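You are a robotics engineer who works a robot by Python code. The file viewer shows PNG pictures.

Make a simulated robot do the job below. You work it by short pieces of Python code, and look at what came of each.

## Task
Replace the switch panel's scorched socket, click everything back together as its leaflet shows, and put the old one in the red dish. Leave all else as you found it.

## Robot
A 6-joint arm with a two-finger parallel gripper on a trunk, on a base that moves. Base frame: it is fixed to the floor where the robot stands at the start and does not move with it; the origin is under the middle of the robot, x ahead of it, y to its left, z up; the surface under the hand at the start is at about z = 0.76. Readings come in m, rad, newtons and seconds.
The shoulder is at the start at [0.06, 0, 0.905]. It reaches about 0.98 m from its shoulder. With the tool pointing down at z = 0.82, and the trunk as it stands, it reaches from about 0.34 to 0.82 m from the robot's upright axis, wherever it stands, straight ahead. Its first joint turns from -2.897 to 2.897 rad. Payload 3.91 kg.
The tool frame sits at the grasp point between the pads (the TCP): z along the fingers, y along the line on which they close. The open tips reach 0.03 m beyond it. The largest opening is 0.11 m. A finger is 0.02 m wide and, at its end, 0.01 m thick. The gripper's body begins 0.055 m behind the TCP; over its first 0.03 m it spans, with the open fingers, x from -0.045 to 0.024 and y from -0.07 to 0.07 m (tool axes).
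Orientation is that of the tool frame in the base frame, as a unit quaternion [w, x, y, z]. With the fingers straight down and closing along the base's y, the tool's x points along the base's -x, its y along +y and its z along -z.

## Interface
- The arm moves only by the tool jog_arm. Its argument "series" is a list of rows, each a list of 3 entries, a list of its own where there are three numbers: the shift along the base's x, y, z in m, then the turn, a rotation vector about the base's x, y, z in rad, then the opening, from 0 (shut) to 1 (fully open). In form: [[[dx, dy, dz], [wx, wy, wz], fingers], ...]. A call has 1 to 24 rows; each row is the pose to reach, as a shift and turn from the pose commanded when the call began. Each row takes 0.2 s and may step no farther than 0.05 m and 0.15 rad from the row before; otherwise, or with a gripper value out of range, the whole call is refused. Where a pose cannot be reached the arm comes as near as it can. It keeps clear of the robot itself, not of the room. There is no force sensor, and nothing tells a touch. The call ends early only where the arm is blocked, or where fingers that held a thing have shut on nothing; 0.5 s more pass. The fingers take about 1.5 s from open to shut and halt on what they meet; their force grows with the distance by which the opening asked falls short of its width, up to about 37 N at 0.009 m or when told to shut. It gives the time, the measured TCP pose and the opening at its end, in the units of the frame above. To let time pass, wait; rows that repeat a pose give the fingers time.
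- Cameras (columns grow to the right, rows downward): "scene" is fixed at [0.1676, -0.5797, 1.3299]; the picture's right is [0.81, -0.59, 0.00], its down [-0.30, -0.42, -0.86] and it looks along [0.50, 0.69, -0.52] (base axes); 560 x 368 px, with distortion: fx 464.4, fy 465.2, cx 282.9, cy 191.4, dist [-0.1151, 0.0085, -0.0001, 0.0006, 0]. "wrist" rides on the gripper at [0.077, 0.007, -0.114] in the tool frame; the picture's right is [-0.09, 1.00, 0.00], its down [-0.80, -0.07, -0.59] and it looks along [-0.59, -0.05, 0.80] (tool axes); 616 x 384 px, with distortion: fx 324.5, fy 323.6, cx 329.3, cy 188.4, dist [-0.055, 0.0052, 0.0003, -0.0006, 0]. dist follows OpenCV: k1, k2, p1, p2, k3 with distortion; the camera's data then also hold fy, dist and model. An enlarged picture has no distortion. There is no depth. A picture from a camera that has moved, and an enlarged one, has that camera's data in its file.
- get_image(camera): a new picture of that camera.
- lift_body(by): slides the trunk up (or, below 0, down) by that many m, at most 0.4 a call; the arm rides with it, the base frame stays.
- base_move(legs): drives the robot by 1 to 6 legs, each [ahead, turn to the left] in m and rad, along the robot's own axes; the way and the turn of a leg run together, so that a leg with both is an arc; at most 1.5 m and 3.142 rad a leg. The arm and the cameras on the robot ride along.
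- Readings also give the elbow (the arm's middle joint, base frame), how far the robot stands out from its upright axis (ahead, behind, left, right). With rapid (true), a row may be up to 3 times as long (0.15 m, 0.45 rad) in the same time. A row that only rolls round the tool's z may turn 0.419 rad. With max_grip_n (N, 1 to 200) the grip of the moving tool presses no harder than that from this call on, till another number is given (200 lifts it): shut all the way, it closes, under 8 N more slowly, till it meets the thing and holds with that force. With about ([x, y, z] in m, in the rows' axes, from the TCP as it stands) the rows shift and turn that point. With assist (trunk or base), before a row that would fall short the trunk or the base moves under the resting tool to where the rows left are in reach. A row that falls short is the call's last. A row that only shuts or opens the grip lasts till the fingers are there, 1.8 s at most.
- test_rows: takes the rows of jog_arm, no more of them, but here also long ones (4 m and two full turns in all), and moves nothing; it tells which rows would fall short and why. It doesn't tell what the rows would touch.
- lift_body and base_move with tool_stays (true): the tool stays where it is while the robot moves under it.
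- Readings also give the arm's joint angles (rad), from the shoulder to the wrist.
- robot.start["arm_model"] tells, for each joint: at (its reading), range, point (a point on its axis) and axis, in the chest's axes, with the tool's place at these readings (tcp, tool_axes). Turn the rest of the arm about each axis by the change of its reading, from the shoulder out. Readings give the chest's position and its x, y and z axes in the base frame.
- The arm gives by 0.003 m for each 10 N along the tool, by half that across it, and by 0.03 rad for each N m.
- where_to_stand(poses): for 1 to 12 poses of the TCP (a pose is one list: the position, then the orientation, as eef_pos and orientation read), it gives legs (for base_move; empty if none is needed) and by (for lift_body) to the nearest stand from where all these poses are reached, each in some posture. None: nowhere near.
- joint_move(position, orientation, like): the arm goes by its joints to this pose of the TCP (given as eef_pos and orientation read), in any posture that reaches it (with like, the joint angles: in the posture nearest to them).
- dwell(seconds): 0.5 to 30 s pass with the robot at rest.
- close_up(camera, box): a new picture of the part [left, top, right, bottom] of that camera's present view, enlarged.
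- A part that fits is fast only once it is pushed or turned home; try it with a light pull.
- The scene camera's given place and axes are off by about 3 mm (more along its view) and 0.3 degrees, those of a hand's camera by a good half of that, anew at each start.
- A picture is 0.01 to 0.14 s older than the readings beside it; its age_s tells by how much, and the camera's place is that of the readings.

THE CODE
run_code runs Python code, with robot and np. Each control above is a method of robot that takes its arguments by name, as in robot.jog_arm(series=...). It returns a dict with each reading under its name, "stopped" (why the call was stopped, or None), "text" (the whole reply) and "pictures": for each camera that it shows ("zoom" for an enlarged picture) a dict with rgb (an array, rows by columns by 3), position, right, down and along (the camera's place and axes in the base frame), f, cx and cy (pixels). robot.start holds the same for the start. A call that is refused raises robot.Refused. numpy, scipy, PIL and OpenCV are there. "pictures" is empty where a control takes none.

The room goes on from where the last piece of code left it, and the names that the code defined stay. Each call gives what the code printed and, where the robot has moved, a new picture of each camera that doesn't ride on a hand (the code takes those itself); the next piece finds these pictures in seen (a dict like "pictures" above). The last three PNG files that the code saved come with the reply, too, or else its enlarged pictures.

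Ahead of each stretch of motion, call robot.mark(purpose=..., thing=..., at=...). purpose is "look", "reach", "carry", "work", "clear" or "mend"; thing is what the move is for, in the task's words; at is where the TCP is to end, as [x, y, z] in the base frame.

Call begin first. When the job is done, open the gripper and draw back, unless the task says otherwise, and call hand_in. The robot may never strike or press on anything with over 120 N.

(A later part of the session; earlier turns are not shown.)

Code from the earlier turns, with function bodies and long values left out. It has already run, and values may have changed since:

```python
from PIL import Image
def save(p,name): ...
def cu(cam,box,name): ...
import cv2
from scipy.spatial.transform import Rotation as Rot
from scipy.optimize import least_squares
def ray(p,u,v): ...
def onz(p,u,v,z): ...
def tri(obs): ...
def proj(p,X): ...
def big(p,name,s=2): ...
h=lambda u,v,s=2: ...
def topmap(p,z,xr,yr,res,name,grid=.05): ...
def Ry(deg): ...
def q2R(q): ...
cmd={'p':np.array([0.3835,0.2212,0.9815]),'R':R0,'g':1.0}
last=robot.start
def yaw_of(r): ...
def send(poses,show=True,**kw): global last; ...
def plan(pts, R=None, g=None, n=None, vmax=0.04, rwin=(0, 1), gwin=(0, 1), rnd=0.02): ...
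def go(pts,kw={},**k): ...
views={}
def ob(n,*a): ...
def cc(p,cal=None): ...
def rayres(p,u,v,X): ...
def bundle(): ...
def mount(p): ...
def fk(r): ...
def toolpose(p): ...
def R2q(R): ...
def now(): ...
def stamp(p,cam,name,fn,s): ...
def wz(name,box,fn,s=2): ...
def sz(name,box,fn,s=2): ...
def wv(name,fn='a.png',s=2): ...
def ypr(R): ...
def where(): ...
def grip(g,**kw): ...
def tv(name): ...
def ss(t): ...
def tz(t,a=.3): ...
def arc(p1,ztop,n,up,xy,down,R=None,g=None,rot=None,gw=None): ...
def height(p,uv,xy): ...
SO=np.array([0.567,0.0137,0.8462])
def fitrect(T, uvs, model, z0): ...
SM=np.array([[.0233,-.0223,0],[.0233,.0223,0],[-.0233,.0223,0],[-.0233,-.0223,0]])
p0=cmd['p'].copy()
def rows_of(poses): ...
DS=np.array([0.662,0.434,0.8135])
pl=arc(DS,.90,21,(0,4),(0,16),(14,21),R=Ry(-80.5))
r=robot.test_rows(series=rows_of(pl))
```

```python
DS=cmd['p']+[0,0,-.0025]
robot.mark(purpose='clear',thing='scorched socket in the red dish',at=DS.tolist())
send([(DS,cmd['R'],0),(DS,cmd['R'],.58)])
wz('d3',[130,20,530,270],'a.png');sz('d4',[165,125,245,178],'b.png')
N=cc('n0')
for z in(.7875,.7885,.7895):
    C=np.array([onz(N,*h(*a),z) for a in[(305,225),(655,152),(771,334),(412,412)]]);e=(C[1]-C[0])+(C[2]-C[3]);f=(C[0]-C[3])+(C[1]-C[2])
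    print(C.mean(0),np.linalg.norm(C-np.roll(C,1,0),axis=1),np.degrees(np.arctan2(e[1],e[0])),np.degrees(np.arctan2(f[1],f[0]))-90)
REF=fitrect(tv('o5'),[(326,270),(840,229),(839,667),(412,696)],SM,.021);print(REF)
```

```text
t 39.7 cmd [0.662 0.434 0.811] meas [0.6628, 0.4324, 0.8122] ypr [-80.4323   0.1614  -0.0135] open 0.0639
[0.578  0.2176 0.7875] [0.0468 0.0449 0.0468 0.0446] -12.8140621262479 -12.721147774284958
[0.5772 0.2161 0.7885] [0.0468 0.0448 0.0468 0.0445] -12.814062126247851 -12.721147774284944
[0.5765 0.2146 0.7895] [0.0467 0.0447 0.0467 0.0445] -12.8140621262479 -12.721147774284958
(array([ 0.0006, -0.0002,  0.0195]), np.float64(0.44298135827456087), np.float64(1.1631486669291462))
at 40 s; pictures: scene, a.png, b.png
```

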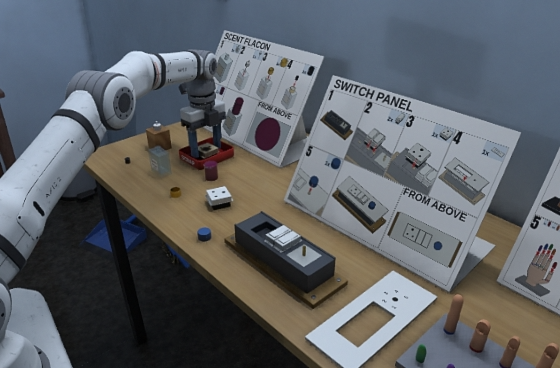

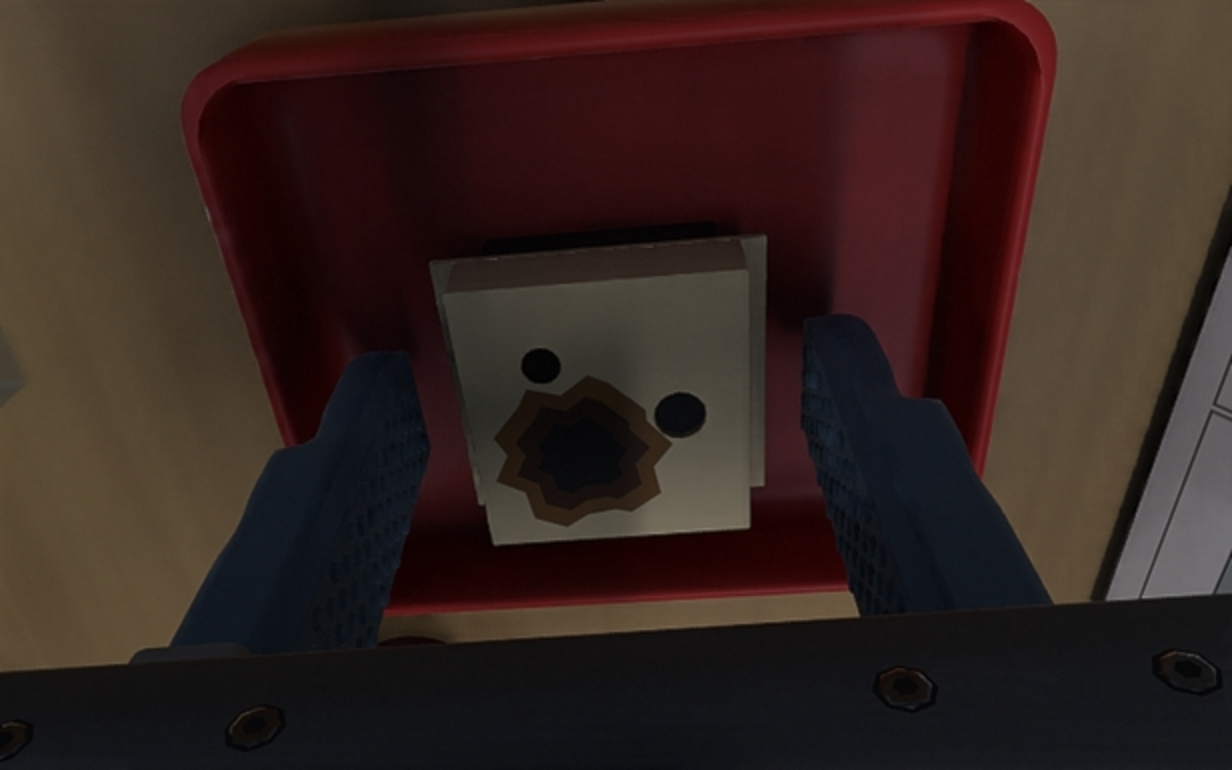

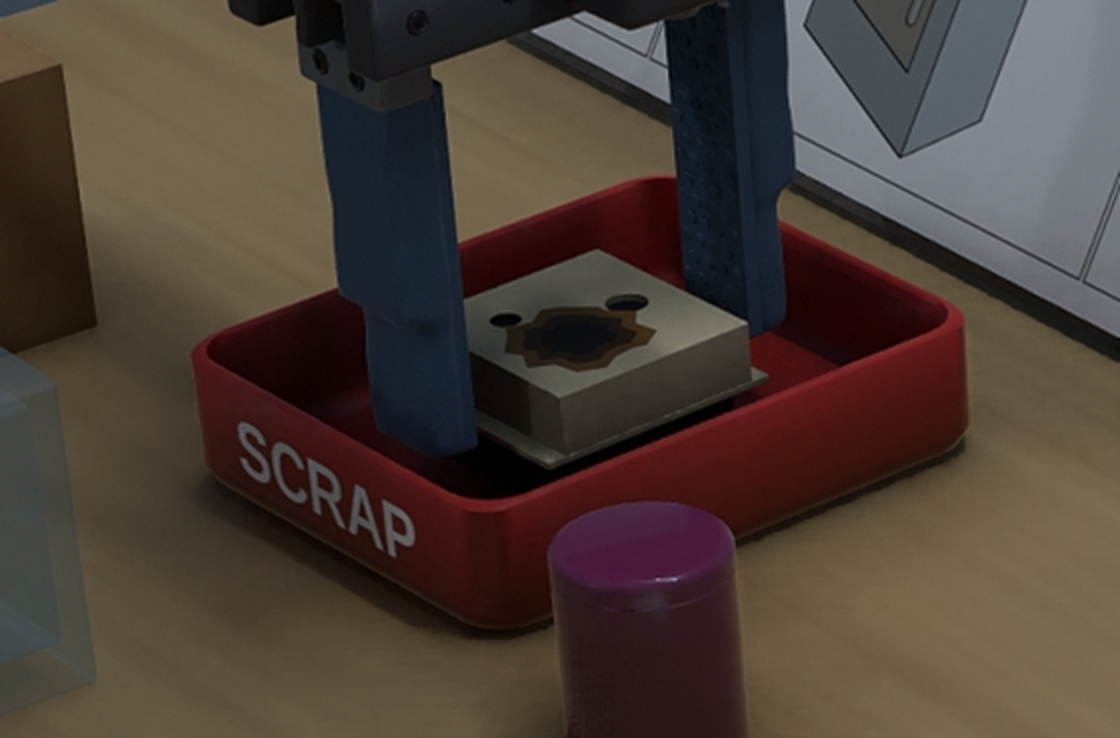

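```python
NS=np.array([0.577,0.2156,0.8098])
robot.mark(purpose='reach',thing='new socket',at=NS.tolist())
send(arc(NS,.868,16,(0,5),(2,12),(10,16),R=Ry(-102.9),g=.6))
where()
wz('n1',[210,60,450,210],'a.png');sz('n2',[180,170,260,223],'b.png')
```

```text
t 43.2 cmd [0.577  0.2156 0.8098] meas [0.5763, 0.2151, 0.8093] ypr [-103.2351   -0.0187    0.161 ] open 0.0666
tool [0.576  0.2137 0.81  ] [-102.9407    0.0398   -0.0281] tool-cmd [-0.001  -0.0019  0.0002]
at 43 s; pictures: scene, a.png, b.png
```

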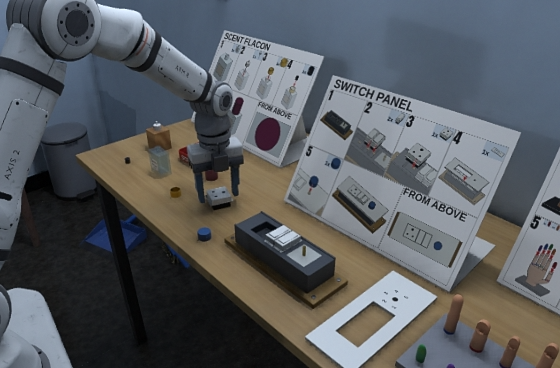

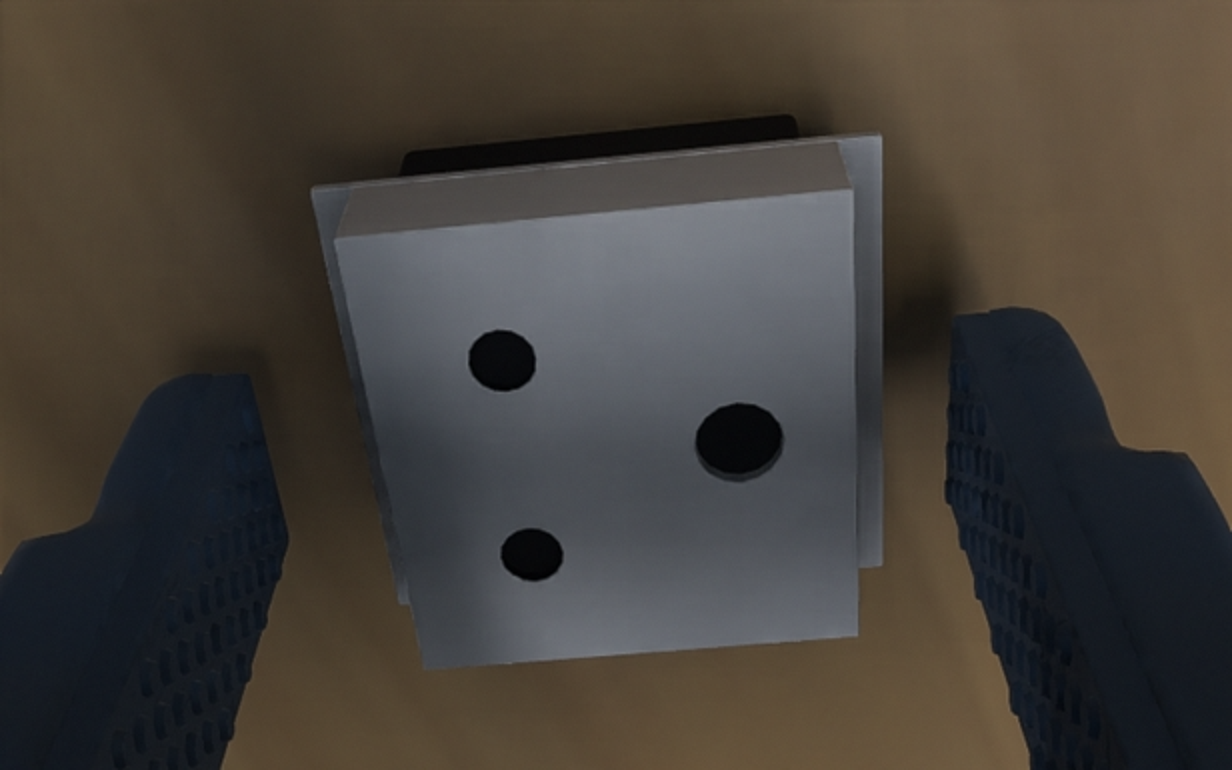

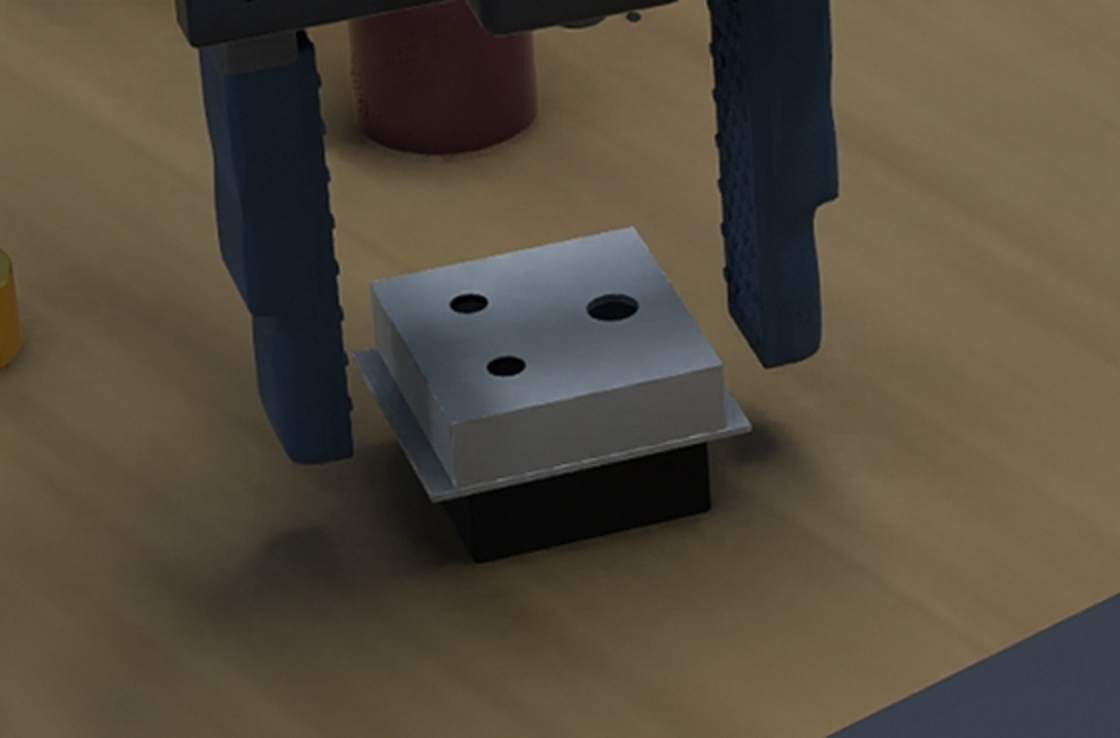

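```python
f=fitrect(tv('n1'),[(335,239),(852,188),(858,635),(425,669)],SM,.021);print(f)
d=f[0]-np.array([.0006,-.0002,.0200]);print(d)
NS=cmd['p']+cmd['R'].apply(d)
robot.mark(purpose='reach',thing='new socket',at=NS.tolist())
send([(NS,cmd['R'],.55),(NS,cmd['R'],0)])
where()
wz('n3',[210,60,450,210],'a.png');sz('n4',[180,170,260,223],'b.png')
```

```text
(array([0.0034, 0.0013, 0.0204]), np.float64(-0.46619767508917953), np.float64(0.5275086728289864))
[0.0028 0.0015 0.0004]
t 44.5 cmd [0.5791 0.218  0.8094] meas [0.5788, 0.2179, 0.8084] ypr [-103.2351   -0.0187    0.161 ] open 0.0438
tool [0.5784 0.218  0.8105] [-102.9637    0.0736   -0.0901] tool-cmd [-0.0007  0.      0.0011]
at 45 s; pictures: scene, a.png, b.png
```

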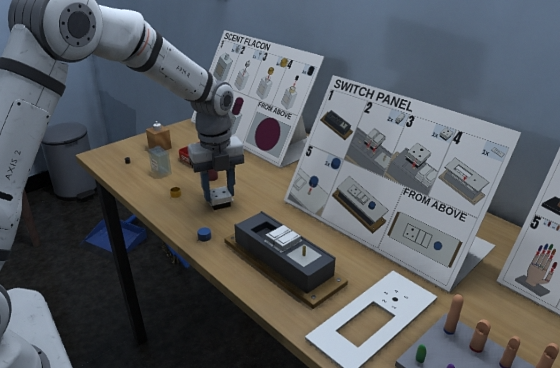

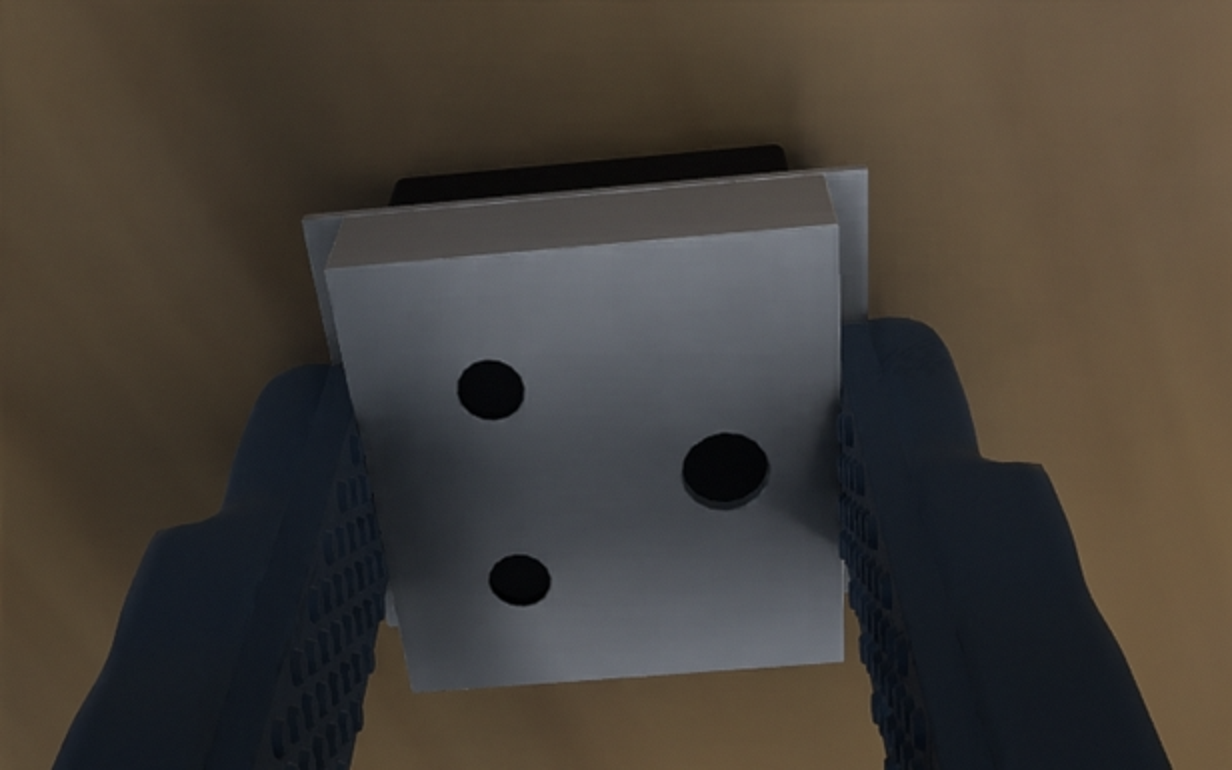

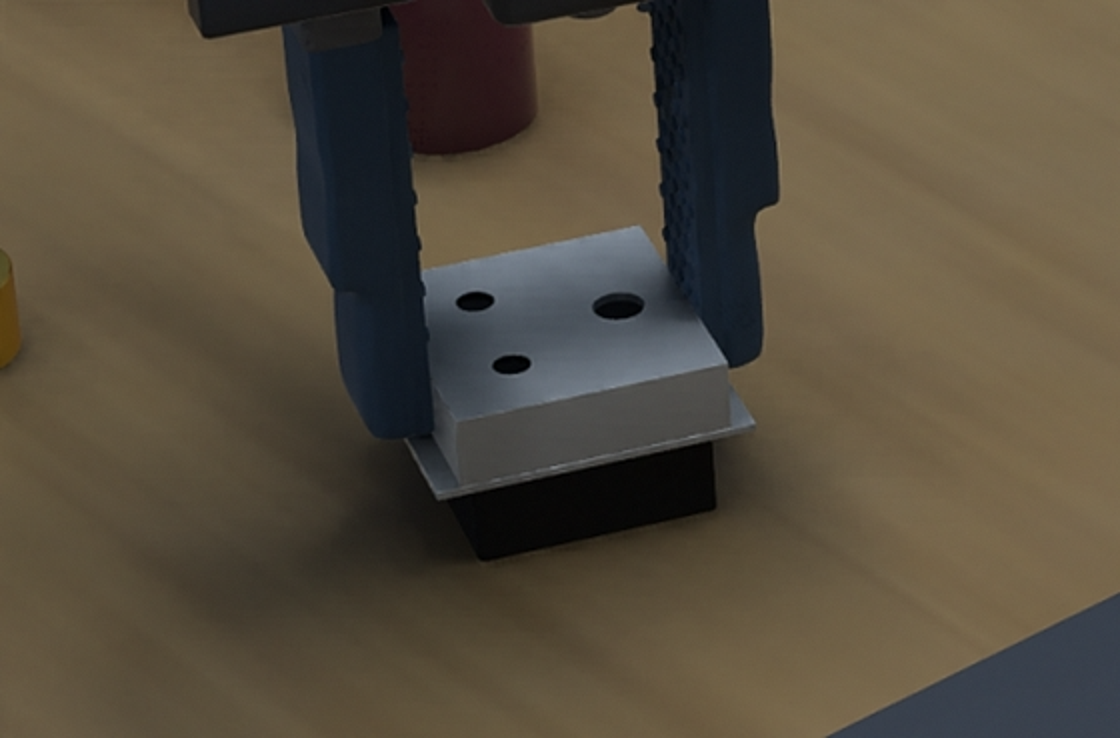

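```python
NEW=fitrect(tv('n3'),[(326,268),(837,224),(844,661),(413,692)],SM,.021);print(NEW,REF)
SI=SO+[0.0002,0.0002,0]
robot.mark(purpose='carry',thing='new socket, into the bay of the switch panel',at=SI.tolist())
send(arc(SI+[0,0,.021],.89,17,(0,6),(2,13),(11,17),R=Ry(-83.65)))
where()
wz('n5',[210,60,450,210],'a.png');sz('n6',[228,200,308,253],'b.png');wv('n5f',None)
```

```text
(array([ 0.0007, -0.0001,  0.02  ]), np.float64(-0.023795102843320988), np.float64(0.744233122690332)) (array([ 0.0006, -0.0002,  0.0195]), np.float64(0.44298135827456087), np.float64(1.1631486669291462))
t 48.3 cmd [0.5672 0.0139 0.8672] meas [0.5674, 0.0129, 0.8662] ypr [-83.6761   0.1529  -0.1708] open 0.0438
tool [0.5666 0.0117 0.8649] [-83.5601  -0.1511  -0.2117] tool-cmd [-0.0006 -0.0022 -0.0023]
at 48 s; pictures: scene, a.png, b.png
```

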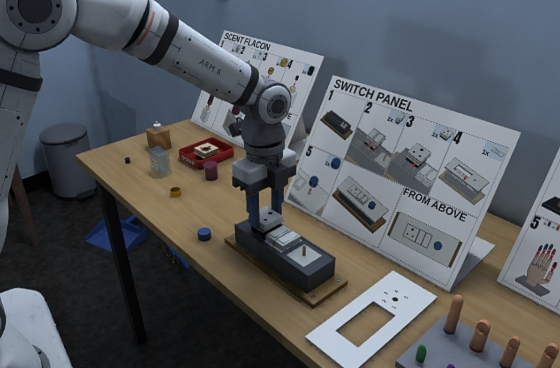

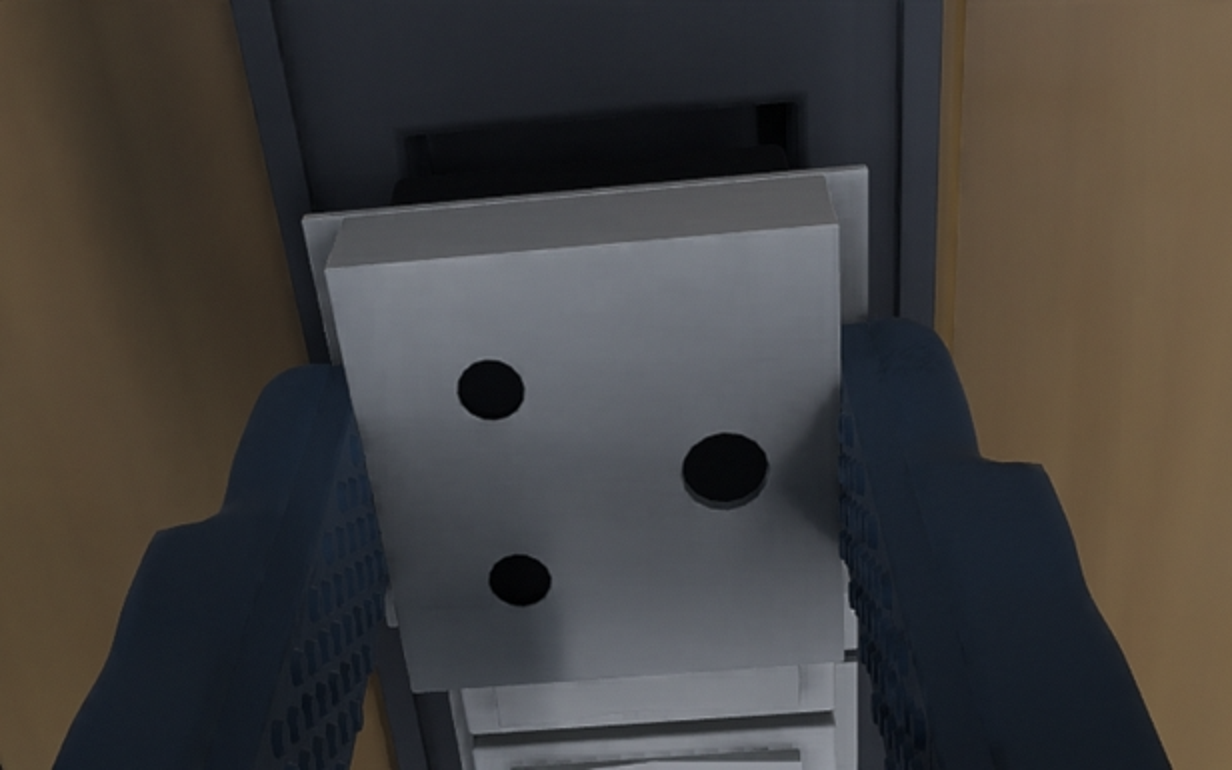

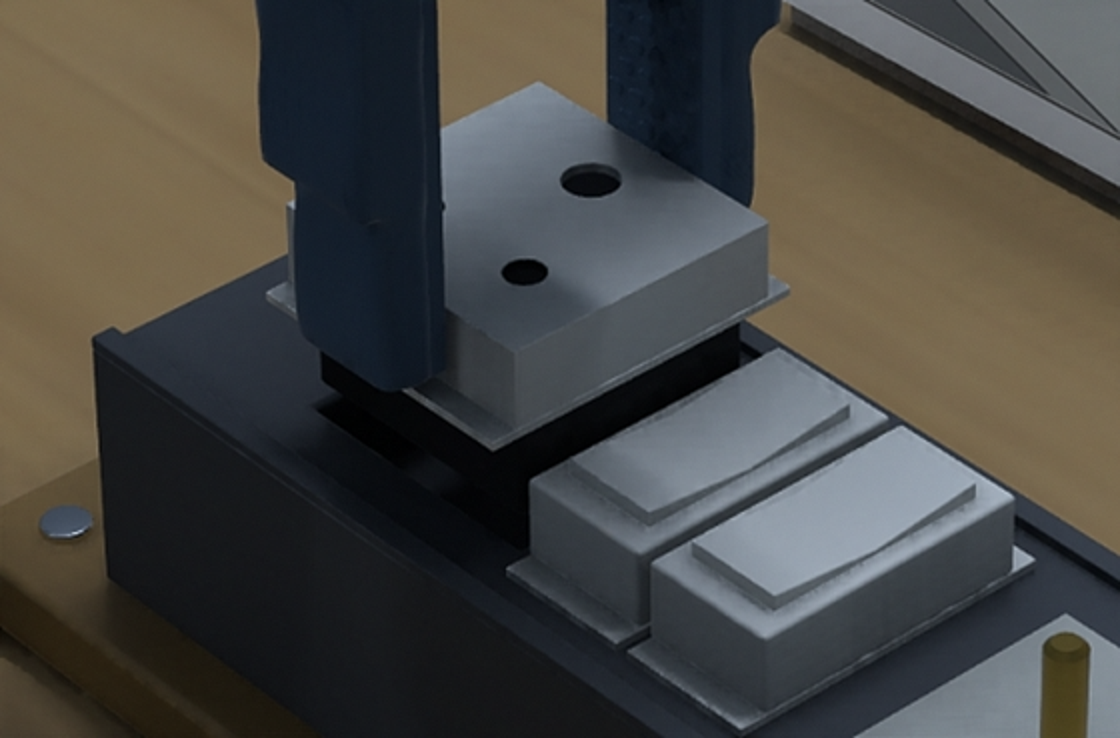

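```python
T4=tv('p4');print('pitch',onz(T4,*h(719,318),.0176)-onz(T4,*h(723,455),.0176),onz(T4,*h(481,336),.0176)-onz(T4,*h(505,469),.0176))
A,B=tv('o5'),tv('n5')
zr=.0195+.0107
def rails(T,L,Rr,z):
    E=np.array([onz(T,*h(*a),z) for a in L+Rr]);l=np.polyfit(E[:2,0],E[:2,1],1);r=np.polyfit(E[2:,0],E[2:,1],1)
    return np.array([np.degrees(l[0]),np.degrees(r[0]),(np.polyval(l,.03)+np.polyval(r,.03))/2,np.polyval(r,.03)-np.polyval(l,.03)])
print('ref',rails(A,[(158,0),(252,400)],[(972,0),(958,370)],zr),onz(A,*h(867,612),.032),onz(A,*h(801,712),.0165))
Cold=np.array([onz(cc('o1'),*h(*a),.8245) for a in[(293,321),(541,196),(768,341),(517,472)]])
for dz in(.020,.021,.022):
    print(dz,rails(B,[(230,0),(309,360)],[(944,0),(935,330)],zr+dz),onz(B,*h(858,661),.032+dz)+[.024,0,0],onz(B,*h(800,749),.0165+dz)+[.024,0,0])
    Cn=np.array([onz(cc('n6'),*h(*a),.8245+dz-.0005) for a in[(286,205),(538,82),(768,223),(515,351)]]);print('   scene',(Cn-Cold).mean(0))
    E=np.array([onz(B,*h(*a),.033+dz) for a in[(399,133),(805,97)]]);print('   bay',E.ravel())
print('base',np.array([onz(B,*h(*a),.049) for a in[(396,179),(784,144)]]))
```

```text
pitch [0.0241 0.     0.    ] [0.0239 0.0002 0.    ]
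ref [0.7314 0.0895 0.0002 0.069 ] [-0.0253  0.026   0.032 ] [-0.0262  0.0175  0.0165]
0.02 [0.1655 0.0422 0.0013 0.0687] [-0.0229  0.0273  0.052 ] [-0.0238  0.0186  0.0365]
   scene [-0.0003 -0.0003  0.0195]
   bay [ 0.0245 -0.0195  0.053   0.0244  0.0223  0.053 ]
0.021 [0.1655 0.0422 0.0012 0.0691] [-0.0237  0.0274  0.053 ] [-0.0246  0.0186  0.0375]
   scene [-0.0011 -0.0015  0.0205]
   bay [ 0.0242 -0.0196  0.054   0.0241  0.0224  0.054 ]
0.022 [0.1655 0.0422 0.0012 0.0696] [-0.0244  0.0275  0.054 ] [-0.0255  0.0187  0.0385]
   scene [-0.0019 -0.0027  0.0215]
   bay [ 0.0239 -0.0198  0.055   0.0238  0.0225  0.055 ]
base [[ 0.0212 -0.0199  0.049 ]
 [ 0.0212  0.0197  0.049 ]]
at 48 s; pictures: none, as the robot has not moved
```

```python
SI=SI+[.0007,.0012,0]
robot.mark(purpose='carry',thing='new socket, into the bay of the switch panel',at=SI.tolist())
send([(SI+[0,0,z],cmd['R'],0) for z in(.020,.018,.016,.015)])
where()
wz('n7',[210,60,450,210],'a.png');sz('n8',[228,200,308,253],'b.png')
```

```text
t 49.5 cmd [0.5679 0.0151 0.8612] meas [0.5674, 0.014, 0.8599] ypr [-83.6761   0.1529  -0.1708] open 0.0438
tool [0.5663 0.0142 0.8622] [-83.5881  -0.1316  -0.2167] tool-cmd [-0.0016 -0.0009  0.001 ]
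at 50 s; pictures: scene, a.png, b.png
```

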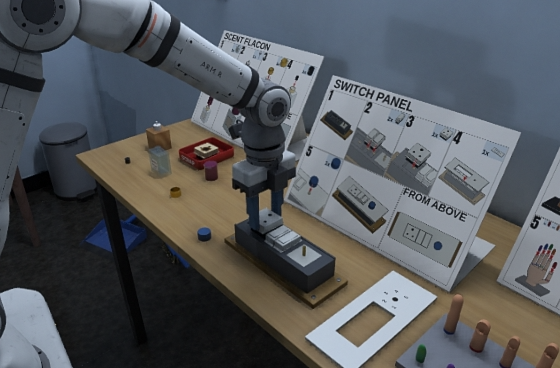

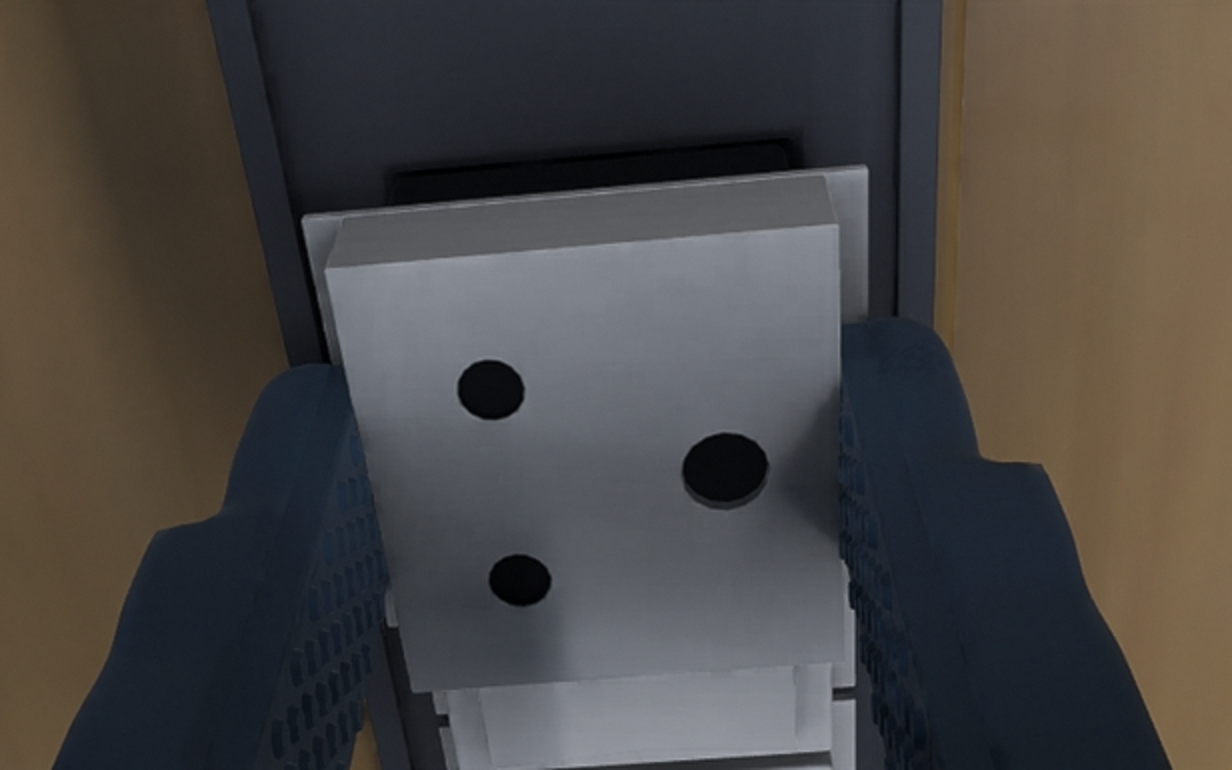

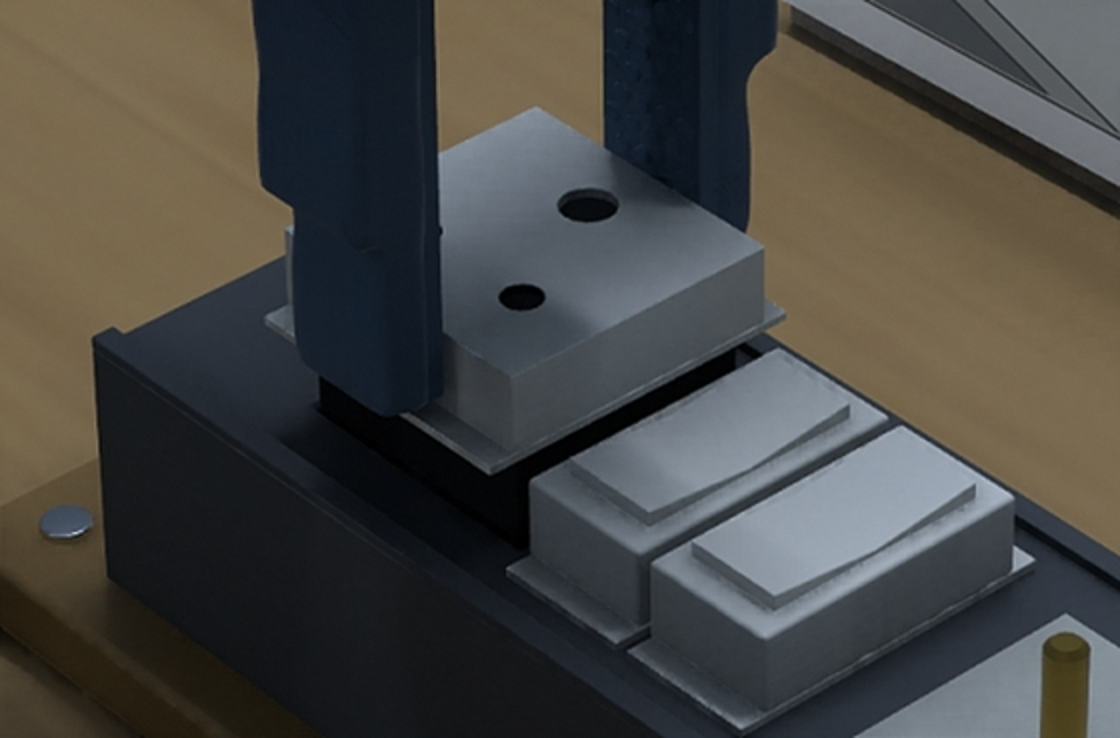

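```python
B=tv('n7')
for dz in(.015,.016):
    print(dz,rails(B,[(206,0),(288,365)],[(943,0),(935,330)],zr+dz),onz(B,*h(856,699),.032+dz)+[.024,0,0])
    Cn=np.array([onz(cc('n8'),*h(*a),.8245+dz-.0005) for a in[(285,229),(536,107),(764,248),(511,376)]]);print('   scene',(Cn-Cold).mean(0))
def bright(p,fn,g=.5,s=2):
    im=Image.fromarray((255*(p['rgb']/255.)**g).astype(np.uint8));im.resize((im.width*s,im.height*s),Image.BICUBIC).save(fn)
bright(wz('t',[275,70,378,134],None),'a.png')
bright(sz('t',[240,212,290,245],None),'b.png')
```

```text
0.015 [ 0.3525 -0.1177  0.0003  0.0689] [-0.0251  0.0265  0.047 ]
   scene [0.0002 0.0012 0.0145]
0.016 [ 0.3525 -0.1177  0.0002  0.0693] [-0.0259  0.0266  0.048 ]
   scene [-0.0007 -0.0001  0.0155]
at 50 s; pictures: a.png, b.png
```

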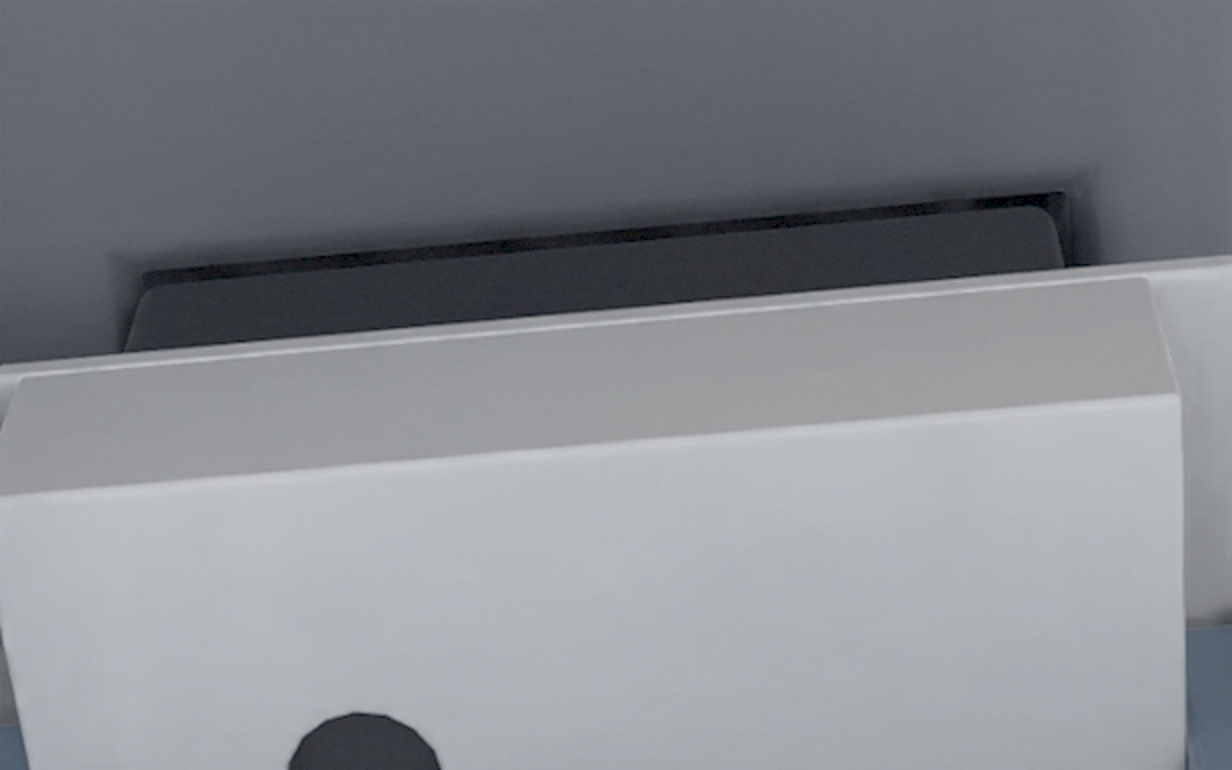

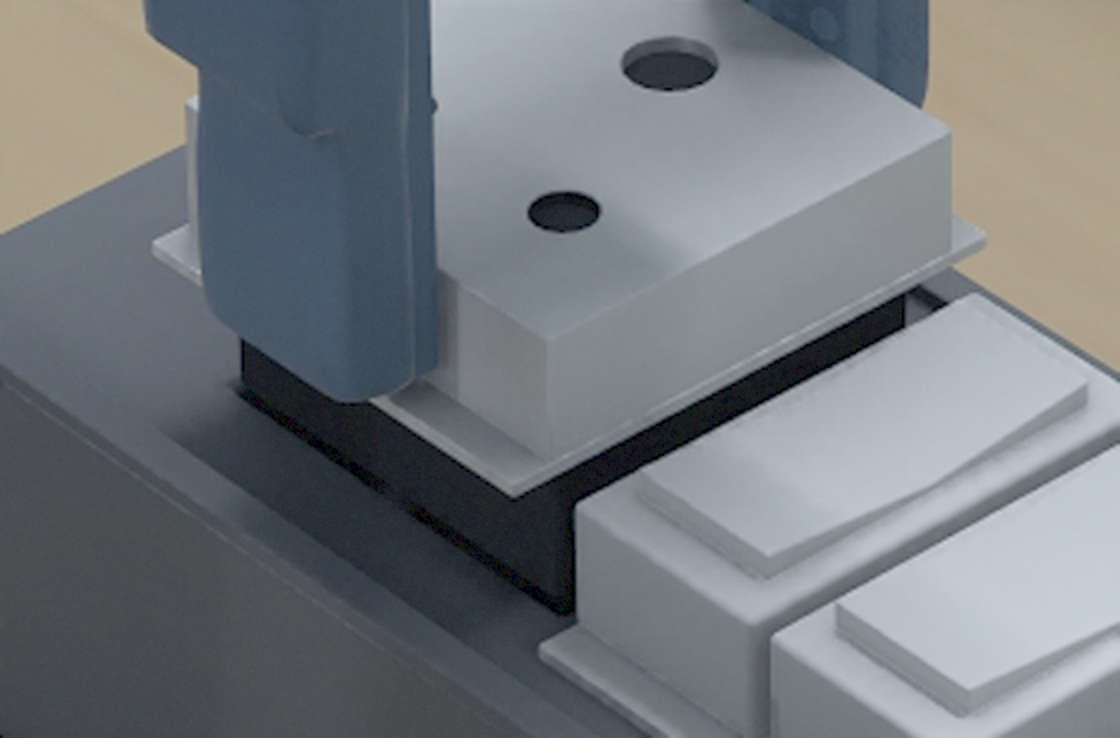

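```python
SI=SI+[.0002,0,0]
robot.mark(purpose='work',thing='new socket: press it home',at=(SI+[0,0,-.002]).tolist())
send([(SI+[0,0,z],cmd['R'],0) for z in(.013,.010,.006,.002,-.001,-.004,-.006,-.007)])
where()
wz('n9',[210,60,450,210],'a.png');sz('n10',[228,200,308,253],'b.png')
```

```text
t 51.2 cmd [0.5681 0.0151 0.8392] meas [0.5668, 0.0141, 0.8461] ypr [-83.6762   0.0764  -0.0854] open 0.0438
tool [0.5675 0.0136 0.8465] [-83.5786   0.0442  -0.0584] tool-cmd [-0.0006 -0.0015  0.0073]
at 51 s; pictures: scene, a.png, b.png
```

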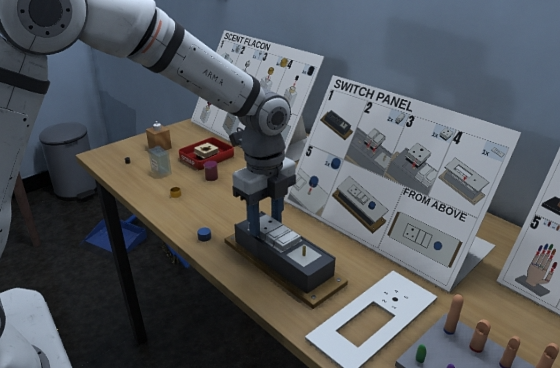

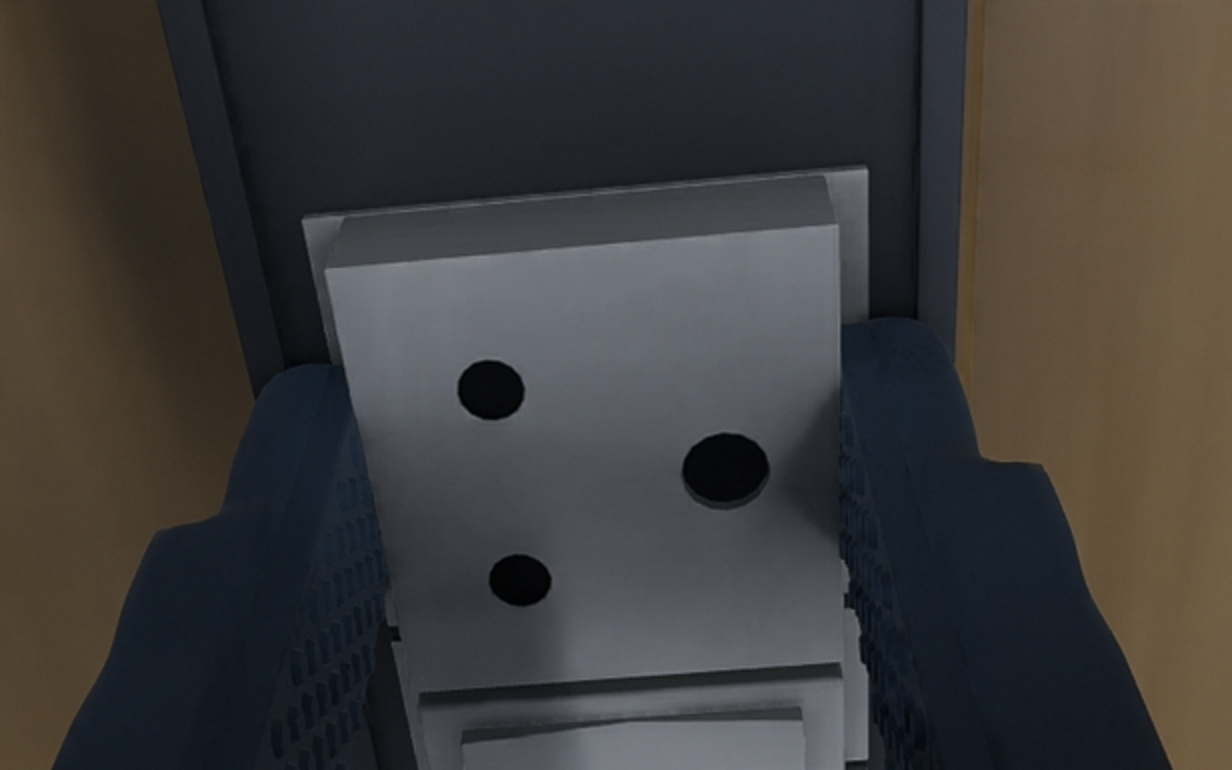

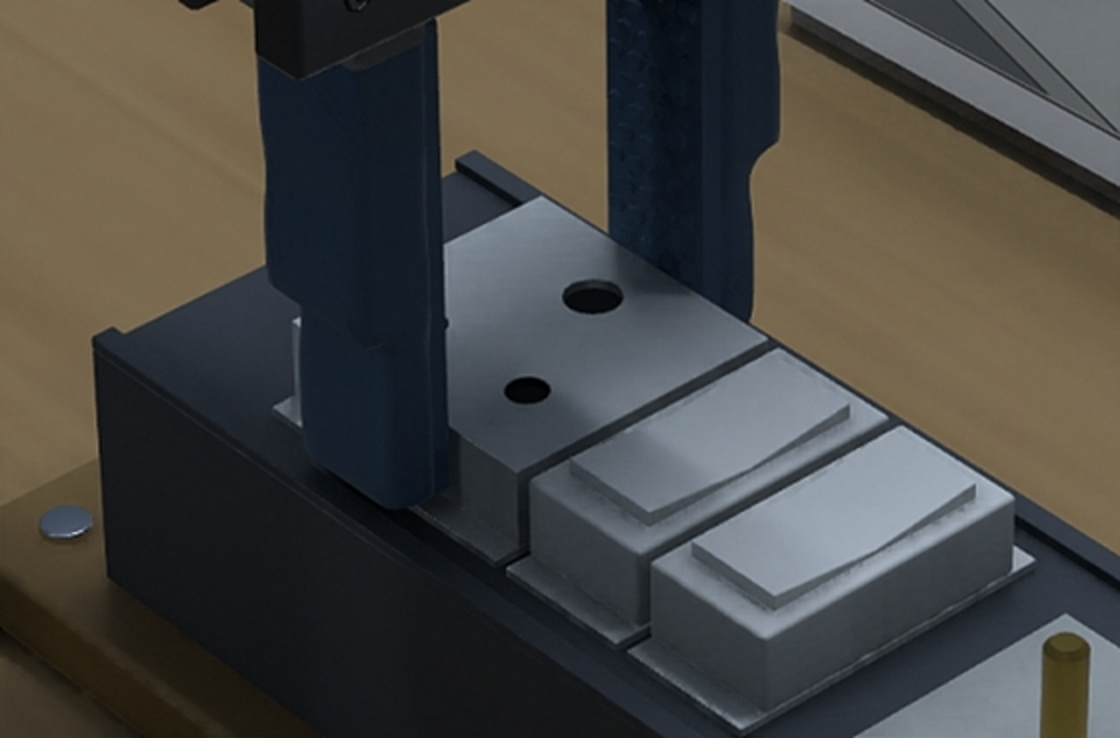

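```python
robot.mark(purpose='work',thing='new socket: check with a light pull',at=(SI+[0,0,.0012]).tolist())
send([(SI+[-.0003,-.0004,z],cmd['R'],0) for z in(-.003,0,.0012)])
where()
wz('n11',[210,60,450,210],None);sz('n12',[228,200,308,253],'b.png')
def shift(a,b,box):
    x0,y0,x1,y1=[int(k/2) for k in box]
    g=lambda v:cv2.cvtColor(views[v]['rgb'],cv2.COLOR_RGB2GRAY).astype(np.float32)[y0:y1,x0:x1]
    A,B=g(a),g(b);w=cv2.createHanningWindow(A.shape[::-1],cv2.CV_32F)
    s,r=cv2.phaseCorrelate(A.copy(),B.copy(),w);return np.round(np.array(s)*2,2),round(r,2)
print(shift('n10','n12',[480,240,660,430]),shift('n10','n12',[680,440,1000,680]))
```

```text
t 52.0 cmd [0.5678 0.0147 0.8474] meas [0.5668, 0.0141, 0.8461] ypr [-83.6762   0.0764  -0.0854] open 0.0438
tool [0.5676 0.0137 0.8466] [-83.5894   0.0252  -0.0759] tool-cmd [-0.0002 -0.001  -0.0008]
(array([ 0.12, -0.14]), 0.96) (array([ 0.01, -0.07]), 0.92)
at 52 s; pictures: scene, b.png
```

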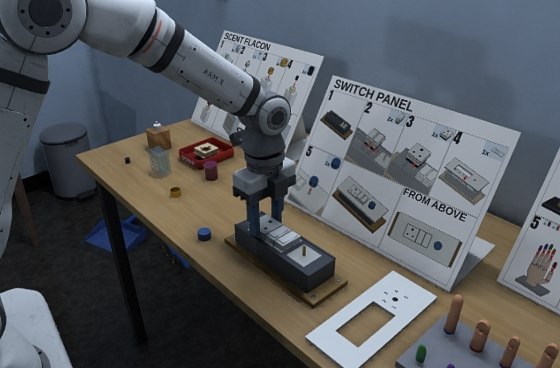

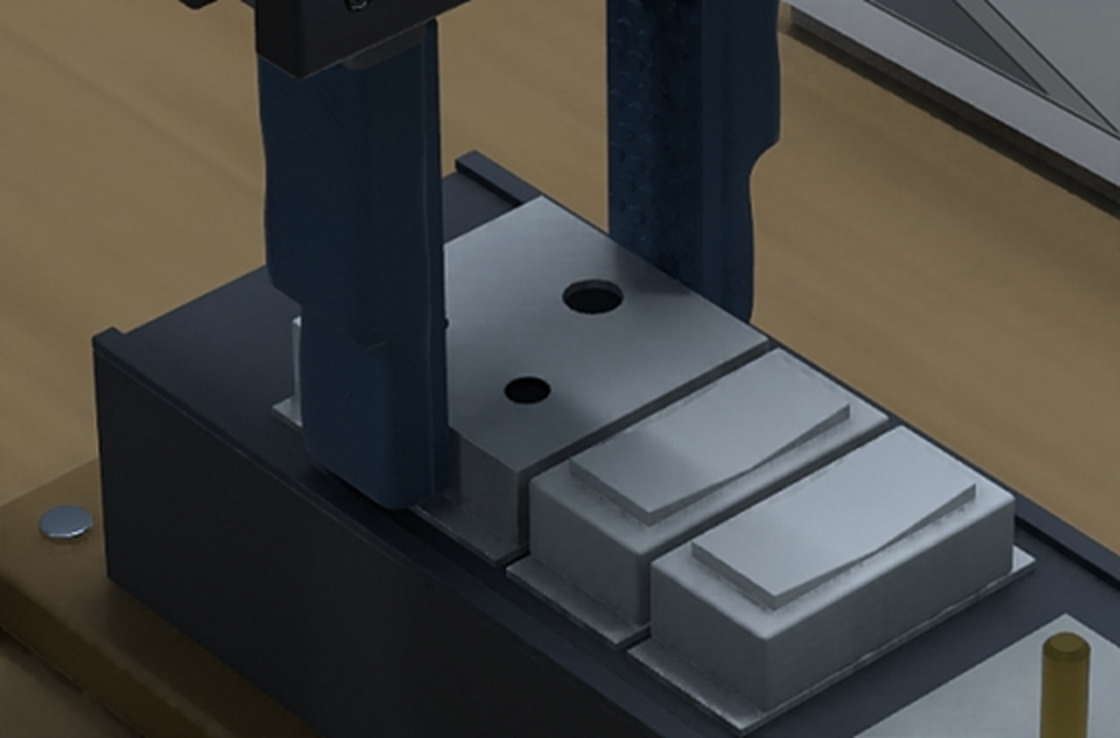

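```python
send([(cmd['p']+[0,0,.0008],cmd['R'],0)])
sz('n13',[228,200,308,253],'a.png');s=shift('n10','n13',[480,240,660,430]);print(s)
if abs(s[0][1])<1:
    robot.mark(purpose='clear',thing='new socket',at=(cmd['p']+[0,0,.04]).tolist())
    grip(.6)
    wz('n14',[210,60,450,210],'b.png');sz('n15',[228,200,308,253],'c.png')
    print('socket',shift('n10','n15',[480,240,660,430]),'hand',shift('n11','n14',[420,320,820,640]))
```

```text
t 52.4 cmd [0.5678 0.0147 0.8482] meas [0.5668, 0.0141, 0.8461] ypr [-83.6762   0.0764  -0.0854] open 0.0438
(array([ 0.09, -0.14]), 0.97)
t 53.2 cmd [0.5678 0.0147 0.8482] meas [0.5662, 0.0144, 0.8482] ypr [-83.6762   0.0764  -0.0854] open 0.0657
socket (array([ 0.42, -0.21]), 0.91) hand (array([ 6.95, -7.95]), 0.87)
at 53 s; pictures: scene, a.png, b.png, c.png
```

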